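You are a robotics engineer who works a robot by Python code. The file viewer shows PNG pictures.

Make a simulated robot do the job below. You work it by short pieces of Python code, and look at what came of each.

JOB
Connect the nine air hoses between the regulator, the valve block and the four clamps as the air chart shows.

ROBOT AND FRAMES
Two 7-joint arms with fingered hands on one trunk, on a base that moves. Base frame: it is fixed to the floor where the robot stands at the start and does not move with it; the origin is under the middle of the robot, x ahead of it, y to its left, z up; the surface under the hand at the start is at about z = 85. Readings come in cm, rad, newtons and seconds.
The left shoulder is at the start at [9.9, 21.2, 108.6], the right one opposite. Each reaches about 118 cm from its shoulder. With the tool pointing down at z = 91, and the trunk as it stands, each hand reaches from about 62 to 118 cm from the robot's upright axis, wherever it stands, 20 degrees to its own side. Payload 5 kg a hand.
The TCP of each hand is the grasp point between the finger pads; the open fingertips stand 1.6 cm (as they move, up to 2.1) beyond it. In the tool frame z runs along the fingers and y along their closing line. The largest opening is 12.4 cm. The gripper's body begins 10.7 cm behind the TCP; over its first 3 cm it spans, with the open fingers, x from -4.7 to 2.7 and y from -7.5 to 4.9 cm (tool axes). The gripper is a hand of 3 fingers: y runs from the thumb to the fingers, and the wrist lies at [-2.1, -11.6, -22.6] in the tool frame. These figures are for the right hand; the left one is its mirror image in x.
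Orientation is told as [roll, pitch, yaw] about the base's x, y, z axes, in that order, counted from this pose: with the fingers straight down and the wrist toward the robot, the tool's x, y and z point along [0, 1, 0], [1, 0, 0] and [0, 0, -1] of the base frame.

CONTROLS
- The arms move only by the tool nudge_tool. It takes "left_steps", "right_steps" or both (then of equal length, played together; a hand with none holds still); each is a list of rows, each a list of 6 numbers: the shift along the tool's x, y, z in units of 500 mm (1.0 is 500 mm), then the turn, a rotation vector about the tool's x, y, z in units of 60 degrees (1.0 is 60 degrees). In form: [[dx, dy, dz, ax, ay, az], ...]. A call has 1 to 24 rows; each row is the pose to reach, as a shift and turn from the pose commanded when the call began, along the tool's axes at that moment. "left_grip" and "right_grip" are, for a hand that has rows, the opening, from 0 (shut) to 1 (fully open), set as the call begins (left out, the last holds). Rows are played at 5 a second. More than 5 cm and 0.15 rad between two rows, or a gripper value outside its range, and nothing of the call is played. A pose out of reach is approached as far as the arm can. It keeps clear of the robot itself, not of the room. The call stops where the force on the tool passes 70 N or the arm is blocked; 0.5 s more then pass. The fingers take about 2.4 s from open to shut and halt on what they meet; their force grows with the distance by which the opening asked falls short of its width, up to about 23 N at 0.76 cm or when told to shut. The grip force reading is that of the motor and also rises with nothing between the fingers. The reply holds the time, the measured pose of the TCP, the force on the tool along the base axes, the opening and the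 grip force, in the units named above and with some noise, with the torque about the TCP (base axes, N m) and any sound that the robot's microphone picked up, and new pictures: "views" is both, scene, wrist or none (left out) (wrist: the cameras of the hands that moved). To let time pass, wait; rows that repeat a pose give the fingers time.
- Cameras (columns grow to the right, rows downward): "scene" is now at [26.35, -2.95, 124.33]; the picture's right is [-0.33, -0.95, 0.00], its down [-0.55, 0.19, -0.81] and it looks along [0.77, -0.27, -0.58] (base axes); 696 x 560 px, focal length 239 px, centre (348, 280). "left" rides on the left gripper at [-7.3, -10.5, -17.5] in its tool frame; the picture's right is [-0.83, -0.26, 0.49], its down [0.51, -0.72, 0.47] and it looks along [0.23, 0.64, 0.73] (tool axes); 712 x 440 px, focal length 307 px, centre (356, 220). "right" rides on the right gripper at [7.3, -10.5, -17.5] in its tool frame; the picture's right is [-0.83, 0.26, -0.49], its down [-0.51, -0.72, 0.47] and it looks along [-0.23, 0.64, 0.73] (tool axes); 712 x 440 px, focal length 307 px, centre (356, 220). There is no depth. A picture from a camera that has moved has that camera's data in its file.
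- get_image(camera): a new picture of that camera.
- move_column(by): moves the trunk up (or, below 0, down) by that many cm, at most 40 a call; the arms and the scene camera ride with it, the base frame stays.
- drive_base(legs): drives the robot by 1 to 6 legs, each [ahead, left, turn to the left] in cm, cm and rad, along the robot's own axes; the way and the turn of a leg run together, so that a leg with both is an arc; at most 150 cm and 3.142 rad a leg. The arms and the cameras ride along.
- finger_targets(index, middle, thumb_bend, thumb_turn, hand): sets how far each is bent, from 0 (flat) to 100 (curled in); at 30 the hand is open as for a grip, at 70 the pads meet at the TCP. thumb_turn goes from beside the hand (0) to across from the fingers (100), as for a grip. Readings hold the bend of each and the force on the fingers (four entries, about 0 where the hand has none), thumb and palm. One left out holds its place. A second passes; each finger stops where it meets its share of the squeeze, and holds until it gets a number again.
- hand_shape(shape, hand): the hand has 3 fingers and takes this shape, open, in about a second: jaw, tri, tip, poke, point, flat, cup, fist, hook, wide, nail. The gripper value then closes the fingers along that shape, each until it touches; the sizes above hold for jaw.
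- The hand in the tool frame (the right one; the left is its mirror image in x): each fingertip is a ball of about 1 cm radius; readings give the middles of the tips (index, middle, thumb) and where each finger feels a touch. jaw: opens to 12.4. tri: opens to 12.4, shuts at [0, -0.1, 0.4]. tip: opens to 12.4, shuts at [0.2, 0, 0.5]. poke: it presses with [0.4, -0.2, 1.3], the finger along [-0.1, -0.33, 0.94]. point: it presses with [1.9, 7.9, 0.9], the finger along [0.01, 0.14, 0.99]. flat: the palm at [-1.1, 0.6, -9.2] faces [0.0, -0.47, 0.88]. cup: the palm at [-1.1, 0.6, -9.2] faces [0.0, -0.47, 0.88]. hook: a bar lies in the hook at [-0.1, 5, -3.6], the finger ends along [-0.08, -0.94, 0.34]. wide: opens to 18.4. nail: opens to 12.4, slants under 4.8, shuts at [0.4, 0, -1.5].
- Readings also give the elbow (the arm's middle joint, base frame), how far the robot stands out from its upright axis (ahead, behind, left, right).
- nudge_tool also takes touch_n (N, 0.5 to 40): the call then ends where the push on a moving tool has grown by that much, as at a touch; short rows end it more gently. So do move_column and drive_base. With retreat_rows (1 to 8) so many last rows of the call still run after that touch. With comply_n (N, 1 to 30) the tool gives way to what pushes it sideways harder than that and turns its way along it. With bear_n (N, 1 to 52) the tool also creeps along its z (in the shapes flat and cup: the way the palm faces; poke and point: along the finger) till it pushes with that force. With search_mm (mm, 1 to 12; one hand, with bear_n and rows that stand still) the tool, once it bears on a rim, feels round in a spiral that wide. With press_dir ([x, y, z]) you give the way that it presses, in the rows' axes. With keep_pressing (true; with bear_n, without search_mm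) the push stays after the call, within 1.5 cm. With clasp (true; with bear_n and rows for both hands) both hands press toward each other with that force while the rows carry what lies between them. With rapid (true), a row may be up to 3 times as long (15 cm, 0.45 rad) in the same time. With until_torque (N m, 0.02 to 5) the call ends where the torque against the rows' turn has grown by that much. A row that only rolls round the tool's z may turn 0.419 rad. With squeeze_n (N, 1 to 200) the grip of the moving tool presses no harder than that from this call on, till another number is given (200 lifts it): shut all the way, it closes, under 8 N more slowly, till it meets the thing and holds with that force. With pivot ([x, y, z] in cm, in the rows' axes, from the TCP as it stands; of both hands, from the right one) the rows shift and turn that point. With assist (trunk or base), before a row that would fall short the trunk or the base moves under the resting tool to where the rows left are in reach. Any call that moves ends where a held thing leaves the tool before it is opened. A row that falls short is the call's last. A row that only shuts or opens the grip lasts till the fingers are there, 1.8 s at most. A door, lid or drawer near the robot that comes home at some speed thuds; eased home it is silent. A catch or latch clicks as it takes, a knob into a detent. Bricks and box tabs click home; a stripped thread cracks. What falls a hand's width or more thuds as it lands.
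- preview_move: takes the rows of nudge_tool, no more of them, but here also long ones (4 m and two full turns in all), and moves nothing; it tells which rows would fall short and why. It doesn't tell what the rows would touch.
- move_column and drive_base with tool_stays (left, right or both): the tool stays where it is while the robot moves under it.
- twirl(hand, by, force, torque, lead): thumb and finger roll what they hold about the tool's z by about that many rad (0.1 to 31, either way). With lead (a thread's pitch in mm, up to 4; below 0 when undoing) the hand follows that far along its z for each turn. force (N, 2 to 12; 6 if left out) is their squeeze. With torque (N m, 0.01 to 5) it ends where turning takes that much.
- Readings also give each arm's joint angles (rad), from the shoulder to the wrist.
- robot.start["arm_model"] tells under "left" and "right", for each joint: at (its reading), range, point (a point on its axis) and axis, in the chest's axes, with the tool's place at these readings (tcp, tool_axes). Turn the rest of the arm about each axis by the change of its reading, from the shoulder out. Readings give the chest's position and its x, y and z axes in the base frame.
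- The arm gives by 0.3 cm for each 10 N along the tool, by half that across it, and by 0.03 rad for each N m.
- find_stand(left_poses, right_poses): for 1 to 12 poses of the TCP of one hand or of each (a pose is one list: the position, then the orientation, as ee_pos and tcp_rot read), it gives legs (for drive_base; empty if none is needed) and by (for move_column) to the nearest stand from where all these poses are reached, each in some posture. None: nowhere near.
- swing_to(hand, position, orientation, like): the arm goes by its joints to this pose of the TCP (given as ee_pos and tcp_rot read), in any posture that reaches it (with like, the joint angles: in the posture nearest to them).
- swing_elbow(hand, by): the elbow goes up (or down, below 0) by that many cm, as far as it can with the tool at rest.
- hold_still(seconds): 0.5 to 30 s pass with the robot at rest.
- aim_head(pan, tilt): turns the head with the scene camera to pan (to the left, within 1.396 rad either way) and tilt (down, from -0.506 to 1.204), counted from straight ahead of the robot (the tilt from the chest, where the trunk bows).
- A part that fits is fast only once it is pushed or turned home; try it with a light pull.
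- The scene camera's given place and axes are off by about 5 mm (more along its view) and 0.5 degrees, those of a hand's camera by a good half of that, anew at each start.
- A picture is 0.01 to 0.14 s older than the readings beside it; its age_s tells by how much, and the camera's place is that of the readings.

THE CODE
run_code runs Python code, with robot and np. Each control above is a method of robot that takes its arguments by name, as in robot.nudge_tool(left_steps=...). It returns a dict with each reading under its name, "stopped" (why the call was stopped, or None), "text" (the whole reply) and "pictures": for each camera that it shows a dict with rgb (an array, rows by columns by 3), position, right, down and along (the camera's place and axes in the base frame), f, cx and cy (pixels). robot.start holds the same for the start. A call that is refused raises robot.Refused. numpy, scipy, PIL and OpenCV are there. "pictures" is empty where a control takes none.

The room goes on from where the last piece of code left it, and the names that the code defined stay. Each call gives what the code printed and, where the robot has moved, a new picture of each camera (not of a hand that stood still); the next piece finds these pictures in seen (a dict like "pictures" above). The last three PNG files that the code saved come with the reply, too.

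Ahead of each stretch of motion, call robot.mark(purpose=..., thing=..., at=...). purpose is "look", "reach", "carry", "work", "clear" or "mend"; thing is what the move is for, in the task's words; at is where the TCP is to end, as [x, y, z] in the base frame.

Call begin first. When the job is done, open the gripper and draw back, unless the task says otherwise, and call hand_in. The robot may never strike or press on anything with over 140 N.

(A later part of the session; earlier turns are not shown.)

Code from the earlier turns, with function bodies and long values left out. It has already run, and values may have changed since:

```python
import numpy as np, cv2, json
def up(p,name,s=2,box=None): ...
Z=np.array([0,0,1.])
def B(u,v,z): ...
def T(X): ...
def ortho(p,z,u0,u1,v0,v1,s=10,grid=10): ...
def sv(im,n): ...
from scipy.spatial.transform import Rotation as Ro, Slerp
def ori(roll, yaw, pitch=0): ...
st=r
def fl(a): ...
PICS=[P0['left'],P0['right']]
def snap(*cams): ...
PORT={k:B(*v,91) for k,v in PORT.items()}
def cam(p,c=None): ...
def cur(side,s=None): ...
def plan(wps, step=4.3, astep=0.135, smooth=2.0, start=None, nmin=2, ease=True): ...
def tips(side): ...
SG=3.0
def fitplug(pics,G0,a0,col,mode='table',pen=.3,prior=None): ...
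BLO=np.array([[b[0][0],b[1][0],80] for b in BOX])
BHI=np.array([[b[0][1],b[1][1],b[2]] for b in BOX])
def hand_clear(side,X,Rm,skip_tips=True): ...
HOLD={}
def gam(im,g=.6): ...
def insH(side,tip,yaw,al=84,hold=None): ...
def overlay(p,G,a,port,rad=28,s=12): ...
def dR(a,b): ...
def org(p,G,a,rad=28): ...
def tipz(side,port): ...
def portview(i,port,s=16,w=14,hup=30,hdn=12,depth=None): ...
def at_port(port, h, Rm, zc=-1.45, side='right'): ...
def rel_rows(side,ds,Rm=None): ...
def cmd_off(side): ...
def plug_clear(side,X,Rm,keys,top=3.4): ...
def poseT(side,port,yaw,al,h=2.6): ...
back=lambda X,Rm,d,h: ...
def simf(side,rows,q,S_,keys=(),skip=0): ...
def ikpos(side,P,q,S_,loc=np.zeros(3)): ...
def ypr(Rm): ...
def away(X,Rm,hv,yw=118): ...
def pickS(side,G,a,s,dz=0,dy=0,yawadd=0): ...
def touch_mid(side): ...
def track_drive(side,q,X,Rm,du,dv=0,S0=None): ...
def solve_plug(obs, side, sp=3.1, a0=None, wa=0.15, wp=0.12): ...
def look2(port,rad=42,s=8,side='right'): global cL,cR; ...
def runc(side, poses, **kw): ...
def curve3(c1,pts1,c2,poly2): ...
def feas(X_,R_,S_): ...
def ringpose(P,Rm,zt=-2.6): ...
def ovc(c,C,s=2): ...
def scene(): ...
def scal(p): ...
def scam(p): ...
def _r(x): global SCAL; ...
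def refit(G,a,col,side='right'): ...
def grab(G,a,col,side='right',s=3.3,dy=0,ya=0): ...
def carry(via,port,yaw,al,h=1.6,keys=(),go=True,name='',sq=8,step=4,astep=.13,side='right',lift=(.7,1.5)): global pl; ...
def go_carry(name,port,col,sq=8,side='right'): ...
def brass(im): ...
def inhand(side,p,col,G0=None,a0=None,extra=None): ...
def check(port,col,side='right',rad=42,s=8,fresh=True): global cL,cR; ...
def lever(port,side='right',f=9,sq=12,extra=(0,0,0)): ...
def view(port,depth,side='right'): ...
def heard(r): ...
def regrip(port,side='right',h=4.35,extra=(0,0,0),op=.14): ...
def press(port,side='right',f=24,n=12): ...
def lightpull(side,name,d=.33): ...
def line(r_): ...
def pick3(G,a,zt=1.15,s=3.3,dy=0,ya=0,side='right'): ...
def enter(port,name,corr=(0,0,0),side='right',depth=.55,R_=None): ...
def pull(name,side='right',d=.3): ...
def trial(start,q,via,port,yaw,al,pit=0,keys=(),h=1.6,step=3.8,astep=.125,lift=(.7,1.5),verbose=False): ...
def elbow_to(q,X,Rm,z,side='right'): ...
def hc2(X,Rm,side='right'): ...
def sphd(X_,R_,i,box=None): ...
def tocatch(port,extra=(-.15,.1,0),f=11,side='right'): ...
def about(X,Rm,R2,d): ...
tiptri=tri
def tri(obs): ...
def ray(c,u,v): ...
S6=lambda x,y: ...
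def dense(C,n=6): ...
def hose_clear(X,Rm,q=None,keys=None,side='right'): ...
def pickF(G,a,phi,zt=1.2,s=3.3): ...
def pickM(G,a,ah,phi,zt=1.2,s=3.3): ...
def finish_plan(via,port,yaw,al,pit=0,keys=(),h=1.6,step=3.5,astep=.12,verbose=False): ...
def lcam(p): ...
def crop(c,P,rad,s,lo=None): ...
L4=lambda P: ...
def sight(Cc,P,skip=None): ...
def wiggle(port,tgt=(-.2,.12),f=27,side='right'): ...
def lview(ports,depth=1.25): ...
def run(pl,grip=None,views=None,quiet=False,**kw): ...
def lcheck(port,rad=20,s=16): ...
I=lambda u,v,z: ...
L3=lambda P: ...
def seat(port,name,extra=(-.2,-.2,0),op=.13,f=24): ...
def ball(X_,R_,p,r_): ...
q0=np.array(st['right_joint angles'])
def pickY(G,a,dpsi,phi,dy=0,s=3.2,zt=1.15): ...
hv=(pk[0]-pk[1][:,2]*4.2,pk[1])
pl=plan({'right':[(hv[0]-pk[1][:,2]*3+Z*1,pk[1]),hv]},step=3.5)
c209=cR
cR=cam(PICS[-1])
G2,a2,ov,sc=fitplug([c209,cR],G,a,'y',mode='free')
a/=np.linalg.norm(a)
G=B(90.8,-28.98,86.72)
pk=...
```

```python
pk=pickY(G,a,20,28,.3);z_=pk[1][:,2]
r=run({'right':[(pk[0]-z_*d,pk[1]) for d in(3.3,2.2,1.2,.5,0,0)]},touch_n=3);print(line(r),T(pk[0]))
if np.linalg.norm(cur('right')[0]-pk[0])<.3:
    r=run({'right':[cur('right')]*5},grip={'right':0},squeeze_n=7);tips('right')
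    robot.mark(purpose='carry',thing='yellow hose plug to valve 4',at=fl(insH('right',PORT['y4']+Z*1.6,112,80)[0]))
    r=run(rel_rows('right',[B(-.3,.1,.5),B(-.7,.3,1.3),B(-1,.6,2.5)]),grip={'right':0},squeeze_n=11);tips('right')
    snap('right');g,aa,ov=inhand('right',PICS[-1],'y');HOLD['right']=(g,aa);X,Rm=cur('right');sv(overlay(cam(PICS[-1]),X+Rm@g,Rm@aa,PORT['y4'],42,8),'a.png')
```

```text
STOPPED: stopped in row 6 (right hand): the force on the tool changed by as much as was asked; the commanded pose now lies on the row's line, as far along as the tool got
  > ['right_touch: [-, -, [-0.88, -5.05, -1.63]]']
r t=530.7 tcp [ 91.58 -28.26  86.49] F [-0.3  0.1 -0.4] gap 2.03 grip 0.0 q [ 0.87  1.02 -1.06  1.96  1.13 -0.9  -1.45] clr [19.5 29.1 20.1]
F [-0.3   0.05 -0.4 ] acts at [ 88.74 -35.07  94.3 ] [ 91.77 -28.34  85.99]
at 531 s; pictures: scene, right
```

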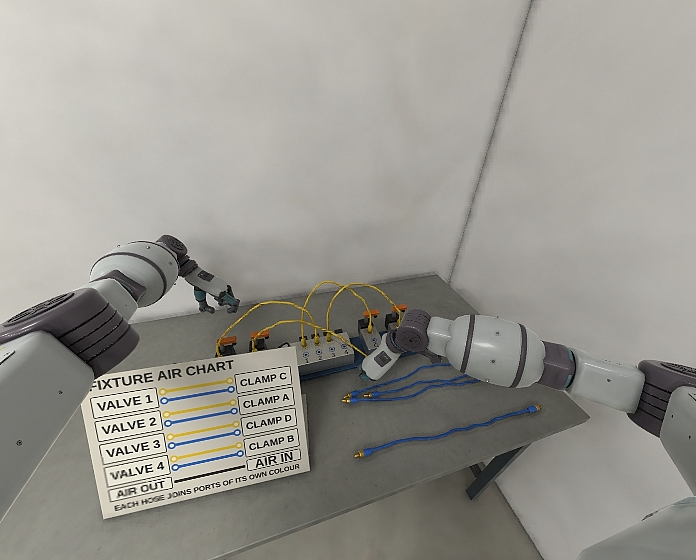

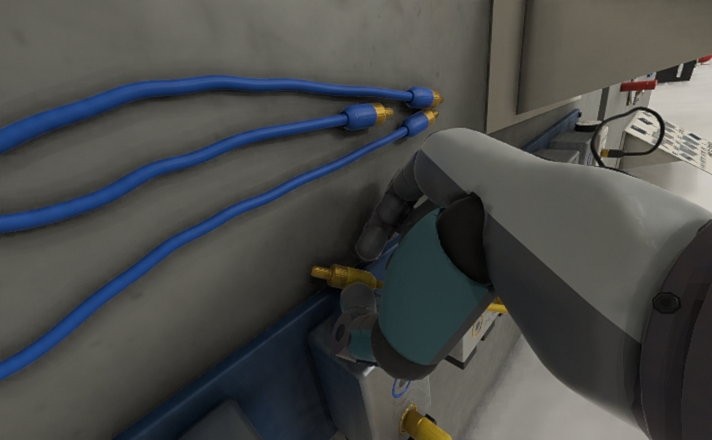

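```python
X,Rm=cur('right');kp=np.array([-.88,-5.05,-1.63]);print('contact',T(X+Rm@kp),'axes',T(Rm.T))
snap('right');cR=cam(PICS[-1]);G3,a3,ov,sc=fitplug([c209,cam(PICS[210]),cR],G,a,'y',mode='free');print(T(G3),T(a3),'in tool',Rm.T@(G3-a3*.25-X),Rm.T@a3);sv(ov,'a.png')
# knuckle as a cylinder along tool x
KN=np.array([[x_,-4.45+1.35*np.cos(t),-2.85+1.35*np.sin(t)] for x_ in(-.9,0,1.1) for t in np.linspace(0,2*np.pi,24)])
def knuck(X_,R_,K=KN):
    C=T(X_+K@R_.T);return round(float(np.linalg.norm(np.maximum(np.maximum(BLO[None]-C[:,None],C[:,None]-BHI[None]),0),axis=2).min()),2),round(float(C[C[:,2]<91.25,0].max(initial=0)),2)
print(knuck(X,Rm))
for dpsi,phi,dy,zt in((20,28,.3,1.1),(20,34,.3,1.05),(26,30,.3,1.05),(26,34,.3,1.05),(26,34,.6,1.05),(32,30,.5,1.05),(20,38,.3,1.05)):
    pk=pickY(G,a,dpsi,phi,dy,zt=zt);print(dpsi,phi,dy,(pk[1].T@a).round(2),knuck(*pk),'index',ball(*pk,(.55,2.05,-1.4),.8),T(pk[0]+pk[1]@np.array([1.04,1.6,-.47])),hc2(*pk))
```

```text
contact [ 92.81 -31.94  90.21] axes [[-0.67 -0.52 -0.53]
 [-0.34  0.85 -0.4 ]
 [ 0.66 -0.09 -0.75]]
pic 211 right
[ 90.85 -28.96  86.39] [-0.39 -0.64 -0.67] in tool [ 0.67 -0.28 -0.41] [ 0.94 -0.14  0.3 ]
(0.15, 92.81)
20 28 0.3 [ 0.96 -0.25  0.16] (0.0, 93.0) index (0.28, 16) [ 90.18 -27.48  85.2 ] (0.7, 9, 8, 19.6)
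20 34 0.3 [ 0.96 -0.23  0.19] (0.32, 92.64) index (0.11, 16) [ 90.31 -27.55  85.11] (0.4, 2, 16, 18.8)
26 30 0.3 [ 0.93 -0.3   0.23] (0.42, 92.54) index (0.2, 15) [ 90.34 -27.43  85.2 ] (0.6, 1, 16, 18.8)
26 34 0.3 [ 0.93 -0.29  0.25] (0.63, 92.33) index (0.09, 15) [ 90.44 -27.5   85.11] (0.4, 2, 16, 18.3)
26 34 0.6 [ 0.93 -0.29  0.25] (0.69, 92.27) index (-0.03, 16) [ 90.39 -27.24  84.97] (0.2, 2, 16, 18.1)
32 30 0.5 [ 0.89 -0.36  0.28] (0.8, 92.17) index (-0.0, 15) [ 90.47 -27.2   85.11] (0.6, 1, 16, 18.3)
20 38 0.3 [ 0.96 -0.21  0.2 ] (0.54, 92.42) index (-0.02, 16) [ 90.42 -27.62  85.03] (-0.0, 2, 16, 18.3)
at 531 s; pictures: a.png
```

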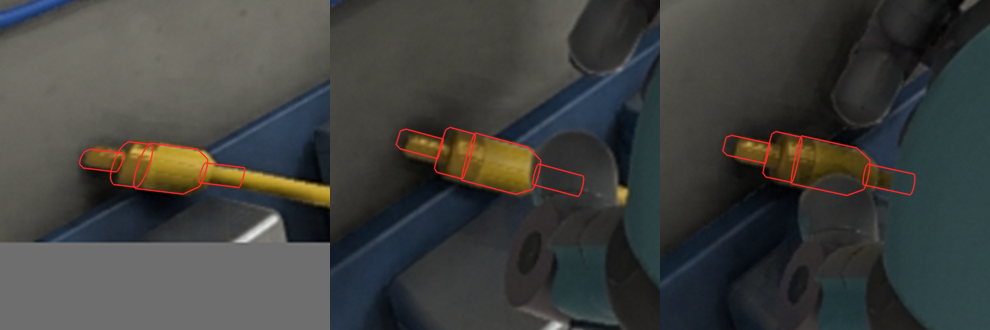

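```python
pk=pickY(G,a,23,33,.25,zt=1.08);S_=Slerp([0,1],Ro.from_matrix([Rm,pk[1]]));print(knuck(*pk))
rows=[(X+(pk[0]-X)*t,S_(u_).as_matrix()) for t,u_ in((.15,.6),(.55,1),(1,1),(1,1))]
r=run({'right':rows},touch_n=3);print(line(r),T(pk[0]))
if np.linalg.norm(cur('right')[0]-pk[0])<.3:
    r=run({'right':[cur('right')]*5},grip={'right':0},squeeze_n=7);tips('right')
    robot.mark(purpose='carry',thing='yellow hose plug to valve 4',at=fl(insH('right',PORT['y4']+Z*1.6,112,80)[0]))
    r=run(rel_rows('right',[B(-.3,.1,.5),B(-.7,.3,1.3),B(-1,.6,2.5)]),grip={'right':0},squeeze_n=11);tips('right')
    snap('right');g,aa,ov=inhand('right',PICS[-1],'y');HOLD['right']=(g,aa);X,Rm=cur('right');sv(overlay(cam(PICS[-1]),X+Rm@g,Rm@aa,PORT['y4'],42,8),'a.png')
```

```text
(0.39, 92.57)
STOPPED: stopped in row 3 (right hand): the force on the tool changed by as much as was asked; the commanded pose now lies on the row's line, as far along as the tool got
  > ['right_touch: [[0.44, 4.43, -2.0], -, -]']
r t=531.8 tcp [ 91.67 -28.42  86.53] F [-0.2  0.   1.6] gap 2.2 grip 0.1 q [ 0.87  1.01 -1.06  1.98  1.01 -0.93 -1.33] clr [18.9 27.9 20.5]
F [-0.2   0.03  1.6 ] acts at [ 88.72 -25.11  94.3 ] [ 91.81 -28.51  86.08]
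at 532 s; pictures: scene, right
```

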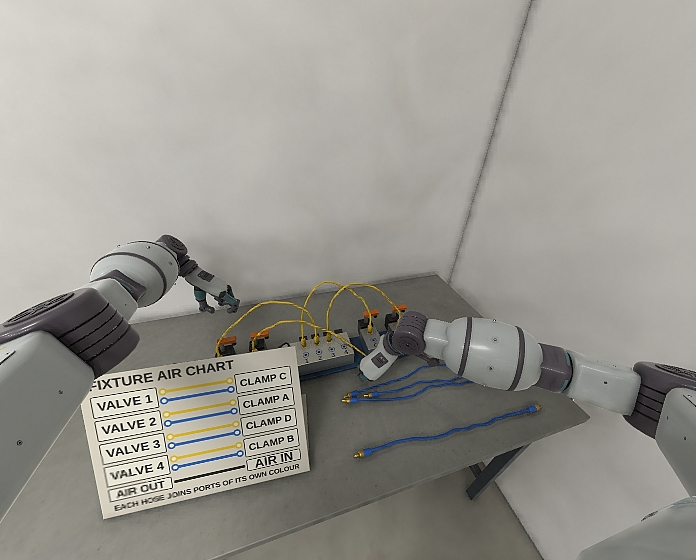

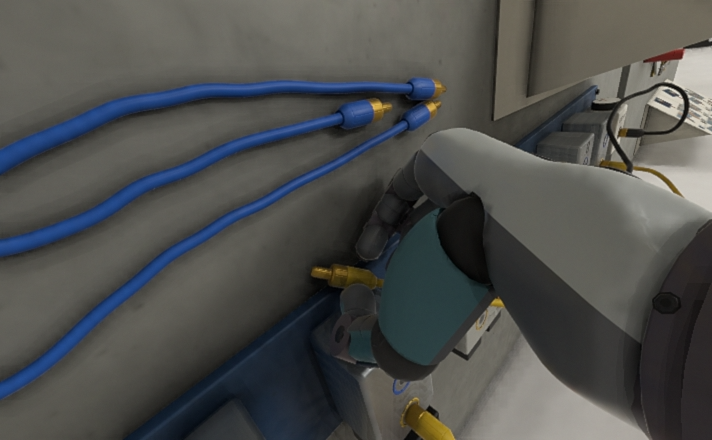

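```python
X,Rm=cur('right');ip=np.array([.44,4.43,-2.0]);z0=(X+Rm@ip)[2];print(z0,Rm.T@(G-a*.2-X))
KI=np.array([[x_,3.55+1.05*np.cos(t),-2.6+1.05*np.sin(t)] for x_ in(-.3,.5,1.2) for t in np.linspace(0,2*np.pi,24)]);zi=(X+KI@Rm.T)[:,2].min();print(zi)
for dpsi in(24,28,32):
  for phi in(23,26,29):
    for dy in(0,.25):
        pk=pickY(G,a,dpsi,phi,dy,zt=1.05);print(dpsi,phi,dy,(pk[1].T@a).round(2),'thumb room %.2f'%(92.81-knuck(*pk)[1]),'index room %.2f %.2f'%((pk[0]+pk[1]@ip)[2]-z0,(pk[0]+KI@pk[1].T)[:,2].min()-zi),T(pk[0]+pk[1]@np.array([1.04,1.6,-.47])))
```

```text
85.82572469467941 [ 0.59 -0.26 -0.66]
85.36144517371898
24 23 0 [ 0.94 -0.3   0.17] thumb room -0.31 index room 0.21 0.15 [ 90.22 -27.62  85.46]
24 23 0.25 [ 0.94 -0.3   0.17] thumb room -0.22 index room 0.12 0.06 [ 90.13 -27.4   85.38]
24 26 0 [ 0.94 -0.3   0.19] thumb room -0.14 index room 0.00 -0.04 [ 90.28 -27.66  85.4 ]
24 26 0.25 [ 0.94 -0.3   0.19] thumb room -0.06 index room -0.09 -0.13 [ 90.21 -27.44  85.31]
24 29 0 [ 0.94 -0.29  0.2 ] thumb room 0.03 index room -0.20 -0.21 [ 90.35 -27.7   85.34]
24 29 0.25 [ 0.94 -0.29  0.2 ] thumb room 0.10 index room -0.30 -0.32 [ 90.28 -27.48  85.24]
28 23 0 [ 0.91 -0.35  0.2 ] thumb room -0.05 index room 0.21 0.15 [ 90.3  -27.58  85.46]
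28 23 0.25 [ 0.91 -0.35  0.2 ] thumb room 0.02 index room 0.12 0.06 [ 90.23 -27.35  85.38]
28 26 0 [ 0.91 -0.34  0.22] thumb room 0.11 index room 0.00 -0.04 [ 90.37 -27.62  85.4 ]
28 26 0.25 [ 0.91 -0.34  0.22] thumb room 0.17 index room -0.09 -0.13 [ 90.31 -27.39  85.31]
28 29 0 [ 0.91 -0.33  0.24] thumb room 0.27 index room -0.20 -0.21 [ 90.43 -27.66  85.34]
28 29 0.25 [ 0.91 -0.33  0.24] thumb room 0.32 index room -0.30 -0.32 [ 90.38 -27.44  85.24]
32 23 0 [ 0.89 -0.39  0.24] thumb room 0.21 index room 0.21 0.15 [ 90.39 -27.54  85.46]
32 23 0.25 [ 0.89 -0.39  0.24] thumb room 0.26 index room 0.12 0.06 [ 90.34 -27.31  85.38]
32 26 0 [ 0.89 -0.38  0.26] thumb room 0.37 index room 0.00 -0.04 [ 90.45 -27.58  85.4 ]
32 26 0.25 [ 0.89 -0.38  0.26] thumb room 0.41 index room -0.09 -0.13 [ 90.41 -27.36  85.31]
32 29 0 [ 0.89 -0.36  0.28] thumb room 0.52 index room -0.20 -0.21 [ 90.51 -27.63  85.34]
32 29 0.25 [ 0.89 -0.36  0.28] thumb room 0.56 index room -0.30 -0.32 [ 90.48 -27.41  85.24]
at 532 s; pictures: none, as the robot has not moved
```

```python
pk=pickY(G,a,29.5,24,0,zt=1.05);S_=Slerp([0,1],Ro.from_matrix([Rm,pk[1]]));m=np.array([.42,-.15,-1.]);P0=X+Rm@m;P1=pk[0]+pk[1]@m
rows=[(P0+(P1-P0)*t-S_(u_).as_matrix()@m,S_(u_).as_matrix()) for t,u_ in((0,.5),(.35,1),(.75,1),(1,1),(1,1))]
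r=run({'right':rows},grip={'right':.165},touch_n=3);print(line(r),T(pk[0]));X,Rm=cur('right');pz=Rm.T@(G-a*.2-X);print(pz)
if pz[2]<-.85:
    r=run({'right':[cur('right')]*5},grip={'right':0},squeeze_n=7);tips('right')
    snap('right');g,aa,ov=inhand('right',PICS[-1],'y');X,Rm=cur('right');sv(overlay(cam(PICS[-1]),X+Rm@g,Rm@aa,PORT['y4'],42,8),'a.png')
```

```text
r t=533.0 tcp [ 91.8  -28.53  86.18] F [-0.1  0.3 -0.6] gap 2.09 grip 0.2 q [ 0.85  1.02 -1.04  1.95  1.11 -0.89 -1.32] clr [19.5 29.3 20.4]
F [-0.15  0.33 -0.6 ] acts at [101.14 -30.73  94.3 ] [ 91.81 -28.68  86.17]
[ 0.47 -0.28 -1.02]
  > ['right_mean force: [0.02, 0.06, 0.31]', 'right_touch: [[0.23, 0.52, -0.99], -, [0.72, -0.96, -0.93]]']
r t=534.9 tcp [ 91.79 -28.53  86.19] F [ 0.5 -0.1  0.1] gap 0.76 grip 7.0 q [ 0.85  1.02 -1.04  1.95  1.11 -0.89 -1.32] clr [19.6 29.3 20.4]
right tips [ 0.56  1.35 -1.35] [ 0.31 -1.66 -1.61] world [ 90.22 -27.35  86.48] [ 90.98 -29.94  87.86] ff [5.7, 0.1, 0.1, 0.0, 5.9, 0.0]
pic 212 right
inhand G [ 0.64 -0.26 -0.95] a [ 0.96 -0.25  0.13] tip [ 3.51 -1.01 -0.56] touch [ 0.47 -0.22 -0.96] cost 1.98
at 535 s; pictures: scene, right, a.png
```

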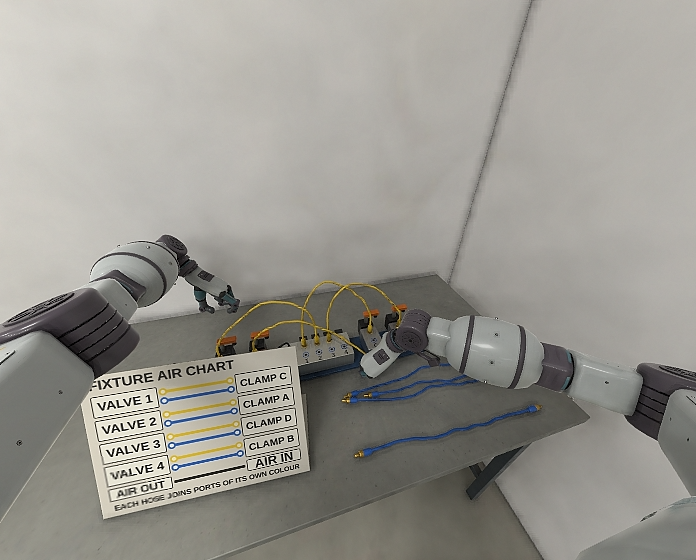

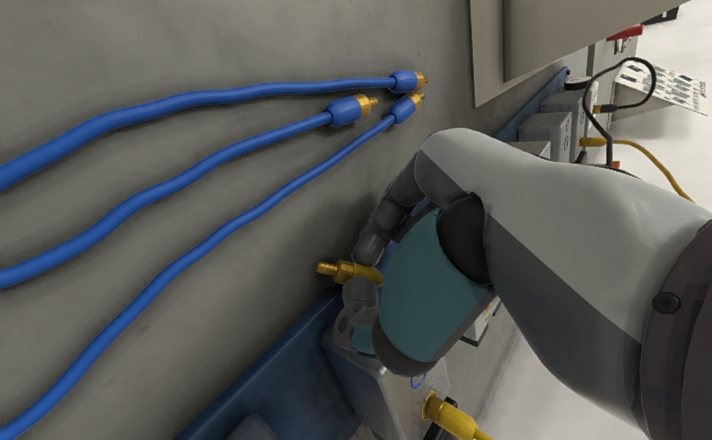

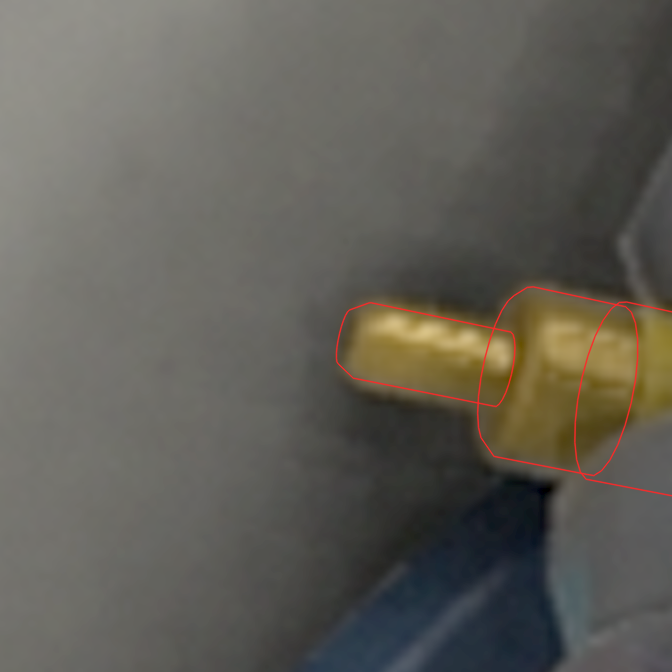

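```python
X,Rm=cur('right');HOLD['right']=(g,aa)
robot.mark(purpose='carry',thing='yellow hose plug to valve 4',at=fl(insH('right',PORT['y4']+Z*1.6,112,80)[0]))
lift=[(X+B(-.3,.1,.4),Rm),(X+B(-.7,.3,1.1),Rm),(X+B(-1,.5,2.2),Rm)]
pl=plan({'right':[(X+B(-1,1.5,7),ori(-40,122,14)),(B(94,-24,99.5),ori(-52,120,4))]},start={'right':lift[-1]},step=3,astep=.1);pl['right']=lift+pl['right']
print(simf('right',pl['right'],np.array(st['right_joint angles']),st,('yC',),3),min(hose_clear(*x,keys=('y1','y3')) for x in pl['right']))
r=run(pl,grip={'right':0},squeeze_n=11);tips('right')
snap('right');g,aa,ov=inhand('right',PICS[-1],'y');HOLD['right']=(g,aa);X,Rm=cur('right');sv(overlay(cam(PICS[-1]),X+Rm@g,Rm@aa,PORT['y4'],42,8),'a.png')
for yw,al,pit in((112,76,-6),(114,76,-6),(112,78,-4),(110,74,-8)): pl=finish_plan([(B(99,-21,99.5),ori(-66,116,-2))],'y4',yw,al,pit,keys=('y3','yC'))
```

```text
{'q': array([ 0.84,  1.08, -0.86,  1.93,  1.85, -0.77, -2.05]), 'mg': np.float64(0.51), 'cl': array([16.6, 29.2, 18.1]), 'dq': np.float64(0.15), 'bad': 0, 'hb': 2.2, 'pc': np.float64(7.2), 'n': 12, 'elb': array([ 49., -67., 117.])} (6.3, 9)
  > ['right_touch: [[0.42, 0.47, -1.06], -, [0.65, -0.82, -1.11]]']
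r t=537.7 tcp [ 93.93 -24.16  99.49] F [ 0.2 -0.2 -0.8] gap 0.63 grip 10.6 q [ 0.83  1.07 -0.84  1.93  1.86 -0.78 -2.06] clr [16.8 35.3 18.6]
right tips [ 0.69  1.24 -1.41] [ 0.33 -1.64 -1.6 ] world [ 91.97 -23.83  99.74] [ 93.46 -26.26 100.32] ff [9.1, 0.0, 0.1, 0.0, 8.5, 0.0]
pic 213 right
inhand G [ 2.27 -1.43 -2.3 ] a [ 0.69 -0.45 -0.56] tip [ 4.36 -2.78 -3.98] touch [ 0.54 -0.17 -1.08] cost 6.17
{'q': array([ 0.61,  0.73, -0.65,  1.71,  2.04, -0.52, -2.59]), 'mg': np.float64(0.42), 'cl': array([15.9, 29.1, 19.6]), 'dq': np.float64(0.12), 'bad': 0, 'hb': 1.5, 'pc': np.float64(0.8), 'n': 7, 'elb': array([ 50., -56., 103.])} hose (-0.4, 0) | seated (1.7, 11, 8) pc -0.3 cl [17.3 29.2 28.3] [ 0.51  0.75 -0.56  1.71  2.1  -0.57 -2.69] tilt 54
{'q': array([ 0.62,  0.72, -0.64,  1.69,  2.07, -0.57, -2.62]), 'mg': np.float64(0.39), 'cl': array([15.9, 29.5, 19.6]), 'dq': np.float64(0.12), 'bad': 0, 'hb': 1.1, 'pc': np.float64(0.8), 'n': 7, 'elb': array([ 50., -56., 103.])} hose (-0.4, 0) | seated (1.7, 11, 8) pc -0.3 cl [17.3 29.7 28.5] [ 0.52  0.74 -0.55  1.69  2.12 -0.62 -2.71] tilt 54
{'q': array([ 0.6 ,  0.72, -0.64,  1.72,  2.03, -0.51, -2.63]), 'mg': np.float64(0.37), 'cl': array([15.8, 28.8, 19.6]), 'dq': np.float64(0.12), 'bad': 0, 'hb': 1.4, 'pc': np.float64(0.8), 'n': 7, 'elb': array([ 49., -56., 103.])} hose (-0.4, 0) | seated (1.6, 11, 8) pc -0.3 cl [17.  29.  28.8] [ 0.49  0.73 -0.54  1.72  2.08 -0.57 -2.73] tilt 54
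{'q': array([ 0.63,  0.74, -0.67,  1.71,  2.03, -0.49, -2.51]), 'mg': np.float64(0.49), 'cl': array([16. , 29. , 19.6]), 'dq': np.float64(0.11), 'bad': 0, 'hb': 1.9, 'pc': np.float64(0.9), 'n': 7, 'elb': array([ 50., -57., 103.])} hose (-0.3, 0) | seated (1.8, 9, 0) pc -0.3 cl [17.5 29.1 27.9] [ 0.52  0.76 -0.58  1.73  2.09 -0.53 -2.62] tilt 55
at 538 s; pictures: scene, right, a.png
```

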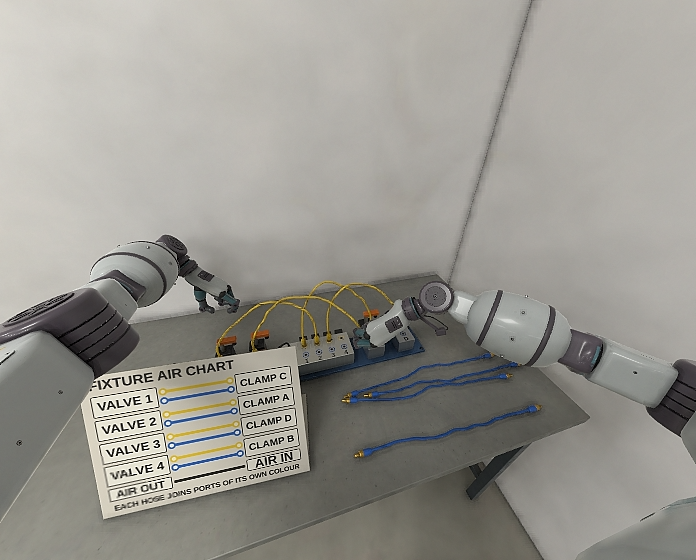

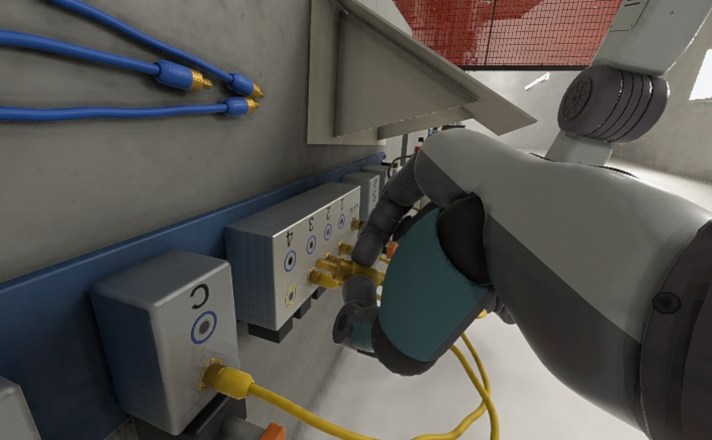

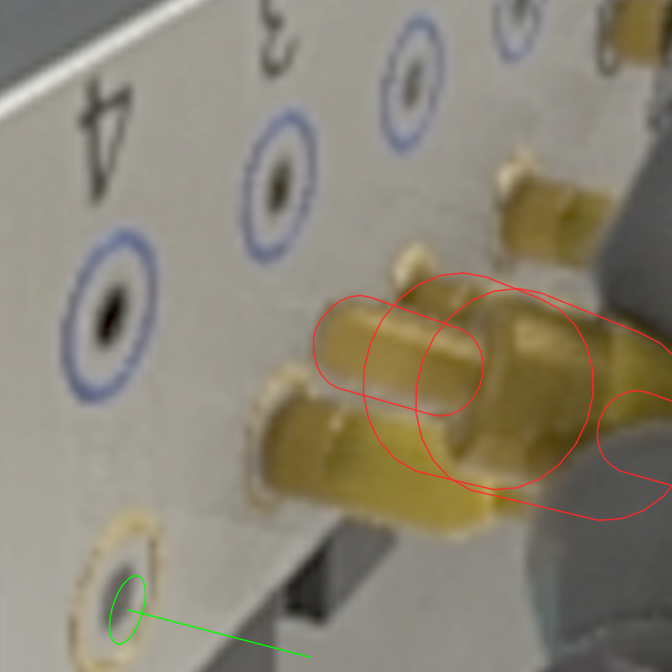

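```python
aa=np.array([.98,-.16,.07]);HOLD['right']=(np.array([.7,-.27,-1.05]),aa/np.linalg.norm(aa))
pl=finish_plan([(B(99.5,-21,99.5),ori(-66,116,-2))],'y4',113,79,-4,keys=('y3','yC'),step=3,astep=.11)
r=run(pl);tips('right');check('y4','y')
```

```text
{'q': array([ 0.51,  0.75, -0.55,  1.75,  2.09, -0.57, -2.71]), 'mg': np.float64(0.29), 'cl': array([16.4, 31.7, 19.4]), 'dq': np.float64(0.14), 'bad': 0, 'hb': 3.8, 'pc': np.float64(1.2), 'n': 8, 'elb': array([ 46., -58., 102.])} hose (1.2, 0) | seated (1.4, 11, 8) pc 0.8 cl [17.5 31.8 29.2] [ 0.47  0.7  -0.5   1.71  2.07 -0.62 -2.76] tilt 9
  > ['right_touch: [[0.42, 0.46, -1.07], -, [0.74, -0.94, -1.08]]']
r t=539.8 tcp [101.38 -18.75  96.1 ] F [-0.5 -0.2 -0.4] gap 0.63 grip 11.0 q [ 0.52  0.76 -0.56  1.74  2.12 -0.56 -2.75] clr [17.1 31.9 27.9]
right tips [ 0.69  1.24 -1.41] [ 0.33 -1.64 -1.6 ] world [ 99.49 -18.17  95.77] [100.51 -20.89  95.96] ff [9.0, 0.0, 0.0, 0.0, 8.6, 0.1]
pic 214 left
pic 215 right
inhand G [ 0.54 -0.16 -1.03] a [ 0.98 -0.14  0.14] tip [ 3.48 -0.58 -0.62] touch [ 0.58 -0.24 -1.08] cost 0.69
own tip-port [0.34 0.12 1.71] [-0.01 -0.08 -1.  ]
at 540 s; pictures: scene, right, a.png, b.png
```

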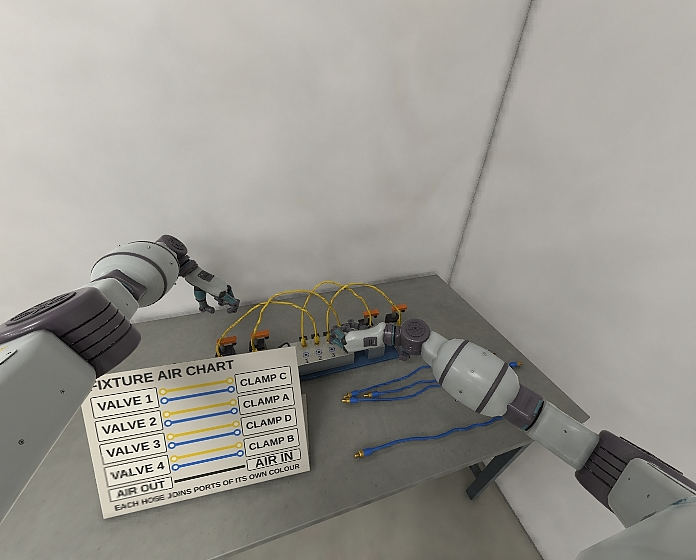

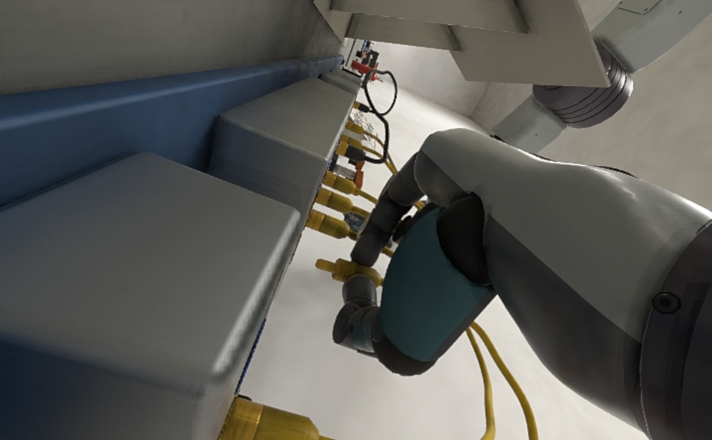

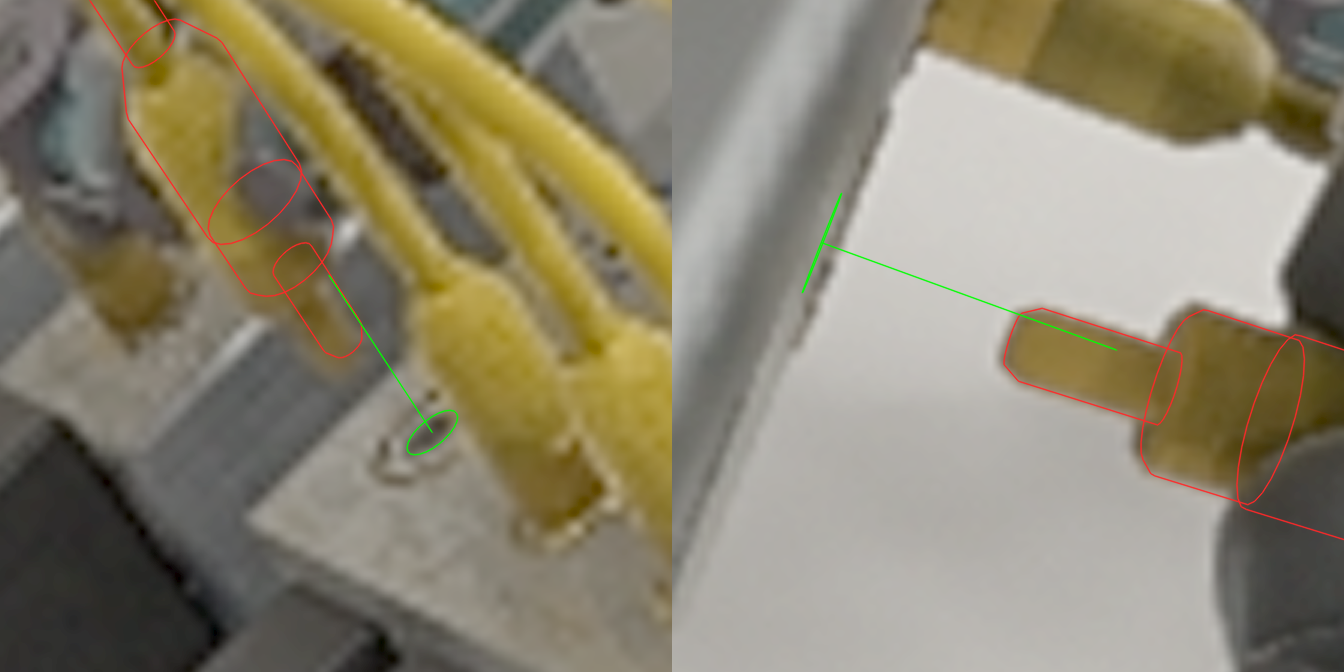

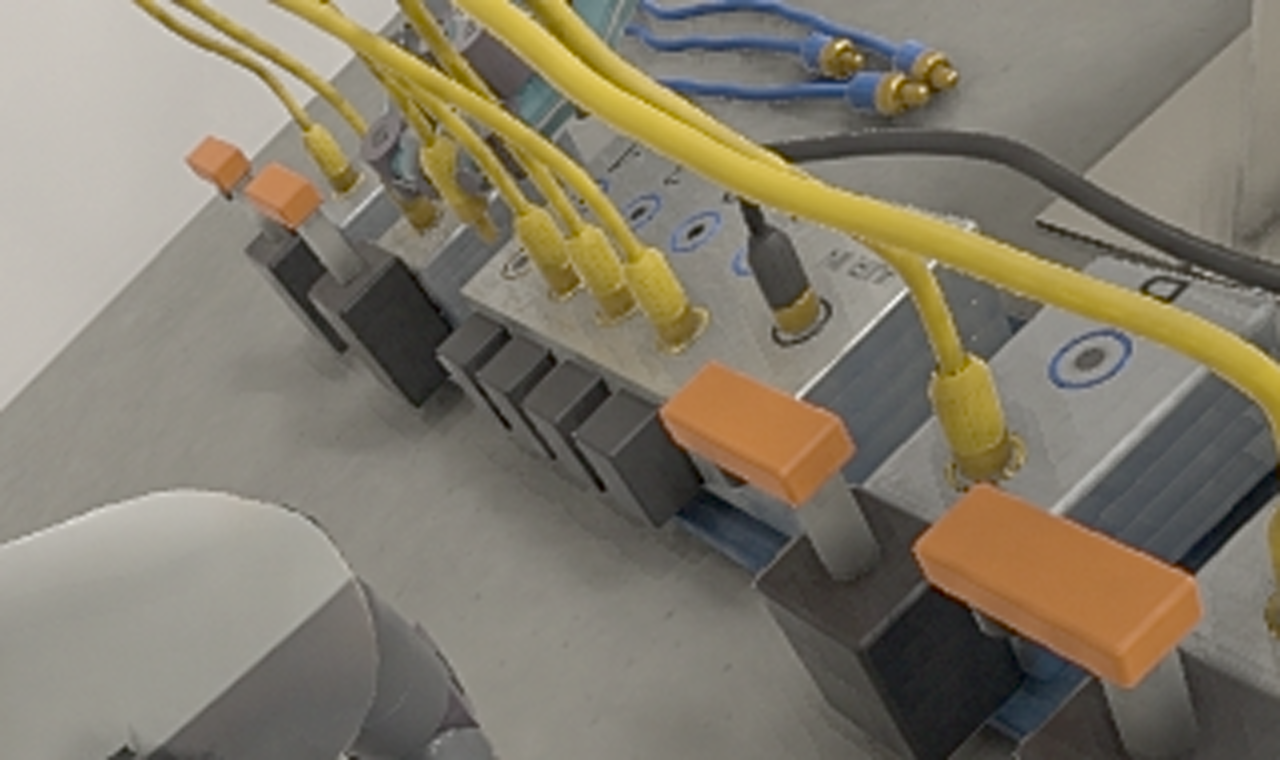

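```python
tiptri('y4',(343,366),(1010,346),(150,72))
d=enter('y4','yellow hose plug into valve 4',corr=(.08,.03,0),depth=.7);print(line(st))
if d[2]<-.25: tocatch('y4',extra=(-.2,0,0));c=lview(['y4','y3'],.85)
else: c=lcheck('y4')
```

```text
cost 5.7 tool tip [ 3.45 -0.54 -0.44] a [ 0.98 -0.18  0.1 ]
tip-port [0.49 0.22 1.71] [-0.03 -0.14 -0.99]
STOPPED: stopped in row 7 (right hand): the force on the tool changed by as much as was asked; the commanded pose now lies on the row's line, as far along as the tool got
  > ['right_touch: [[0.39, 0.49, -1.12], -, [0.39, -0.83, -1.22]]']
r t=541.8 tcp [100.76 -19.11  94.13] F [ 0.5 -0.2 -0.5] gap 0.62 grip 11.3 q [ 0.48  0.74 -0.54  1.72  2.13 -0.58 -2.79] clr [17.6 32.2 28.5]
  tip-port [-0.13 -0.13 -0.26]
F [ 0.48 -0.18 -0.5 ] acts at [ 97.62 -21.32  94.3 ]
lever by [ 0.12 -0.04  0.  ]
  > ['right_mean force: [-0.72, -0.04, 6.3]', 'right_touch: [[0.28, 0.46, -1.01], -, [0.34, -0.77, -1.1]]']
r t=543.2 tcp [100.8  -19.16  93.32] F [-0.2  0.1  9.1] gap 0.53 grip 17.6 q [ 0.47  0.73 -0.53  1.7   2.13 -0.59 -2.81] clr [17.9 32.3 29. ]
right tips [ 0.58  1.08 -1.39] [ 0.2  -1.59 -1.57] world [ 99.02 -18.72  93.08] [ 99.97 -21.24  93.31] ff [15.9, 0.0, 0.1, 0.0, 15.4, 0.0]
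pinch-port [-0.18 -0.04  2.15] F [-0.18  0.13  9.1 ] acts at [ 99.59 -19.61  94.3 ] []
pic 216 left
at 543 s; pictures: scene, right, a.png
```

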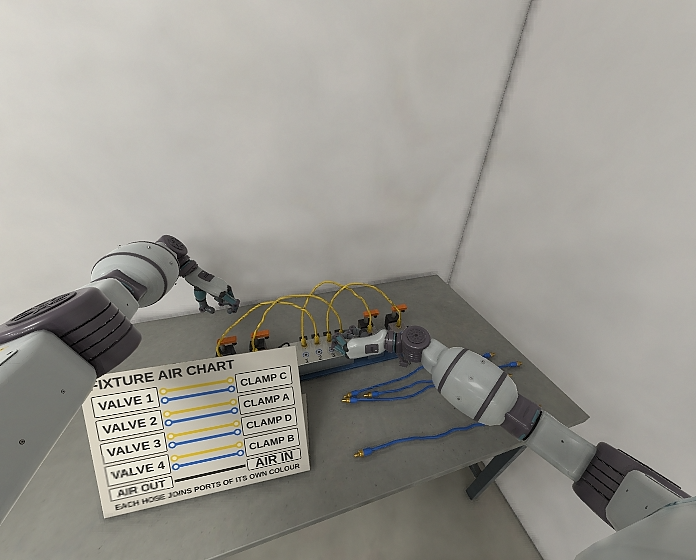

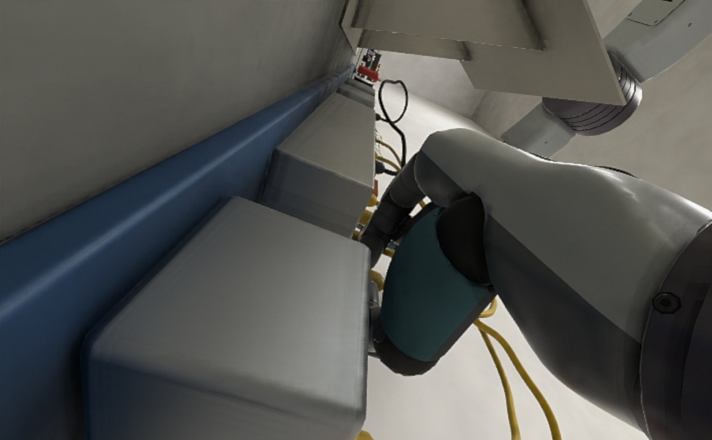

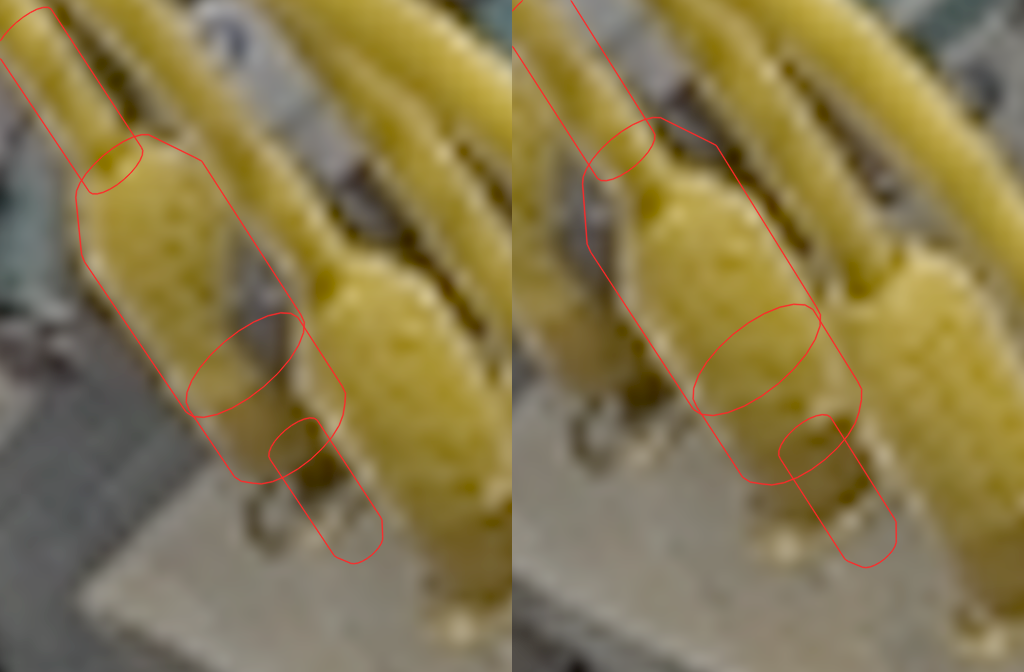

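```python
ok=seat('y4','yellow hose plug in valve 4',extra=(-.15,-.25,0));c=lview(['y4','y3'])
SC=scam(scene());sv(gam(ortho(SC,85.6,58,98,-82,-8,17,5)),'b.png');up({'rgb':gam(SC['rgb'])},'c.png',6,(200,270,440,420))
```

```text
r t=544.7 tcp [101.12 -19.11  95.79] F [ 0.  -0.5 -0.2] gap 1.72 grip 0.1 q [ 0.5   0.75 -0.53  1.74  2.11 -0.58 -2.74] clr [17.3 32.2 28.2]
  > ['right_mean force: [-2.46, 4.09, 22.88]', 'right_touch: [[1.03, 0.2, -1.13], -, [0.69, -0.51, -1.01]]', 'heard: snap']
r t=548.4 tcp [100.99 -18.95  94.86] F [-2.4  3.7 23.1] gap 0.01 grip 19.9 q [ 0.48  0.73 -0.52  1.72  2.11 -0.6  -2.77] clr [17.3 32.  29.1]
right tips [ 0.78  0.85 -1.46] [ 0.01 -1.1  -1.73] world [ 99.19 -18.74  94.42] [ 99.86 -20.64  95.08] ff [26.4, 0.0, 0.1, 0.0, 12.9, 0.0]
pinch-port [-0.11  0.16  3.14]
True F [-2.41  3.66 23.1 ] acts at [100.03 -18.93  94.3 ]
STOPPED: stopped in row 4 (right hand): the force on the tool changed by as much as was asked; the commanded pose now lies on the row's line, as far along as the tool got
  > ['right_touch: [[1.2, 0.07, -1.15], -, [0.99, -0.71, -1.43]]']
r t=550.8 tcp [101.03 -18.84  95.46] F [-0.5 -0.3 -0.5] gap 0.01 grip 19.8 q [ 0.48  0.73 -0.51  1.74  2.1  -0.59 -2.75] clr [17.2 31.9 29. ]
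pull [] None
pic 217 left
at 551 s; pictures: scene, right, a.png, b.png, c.png
```

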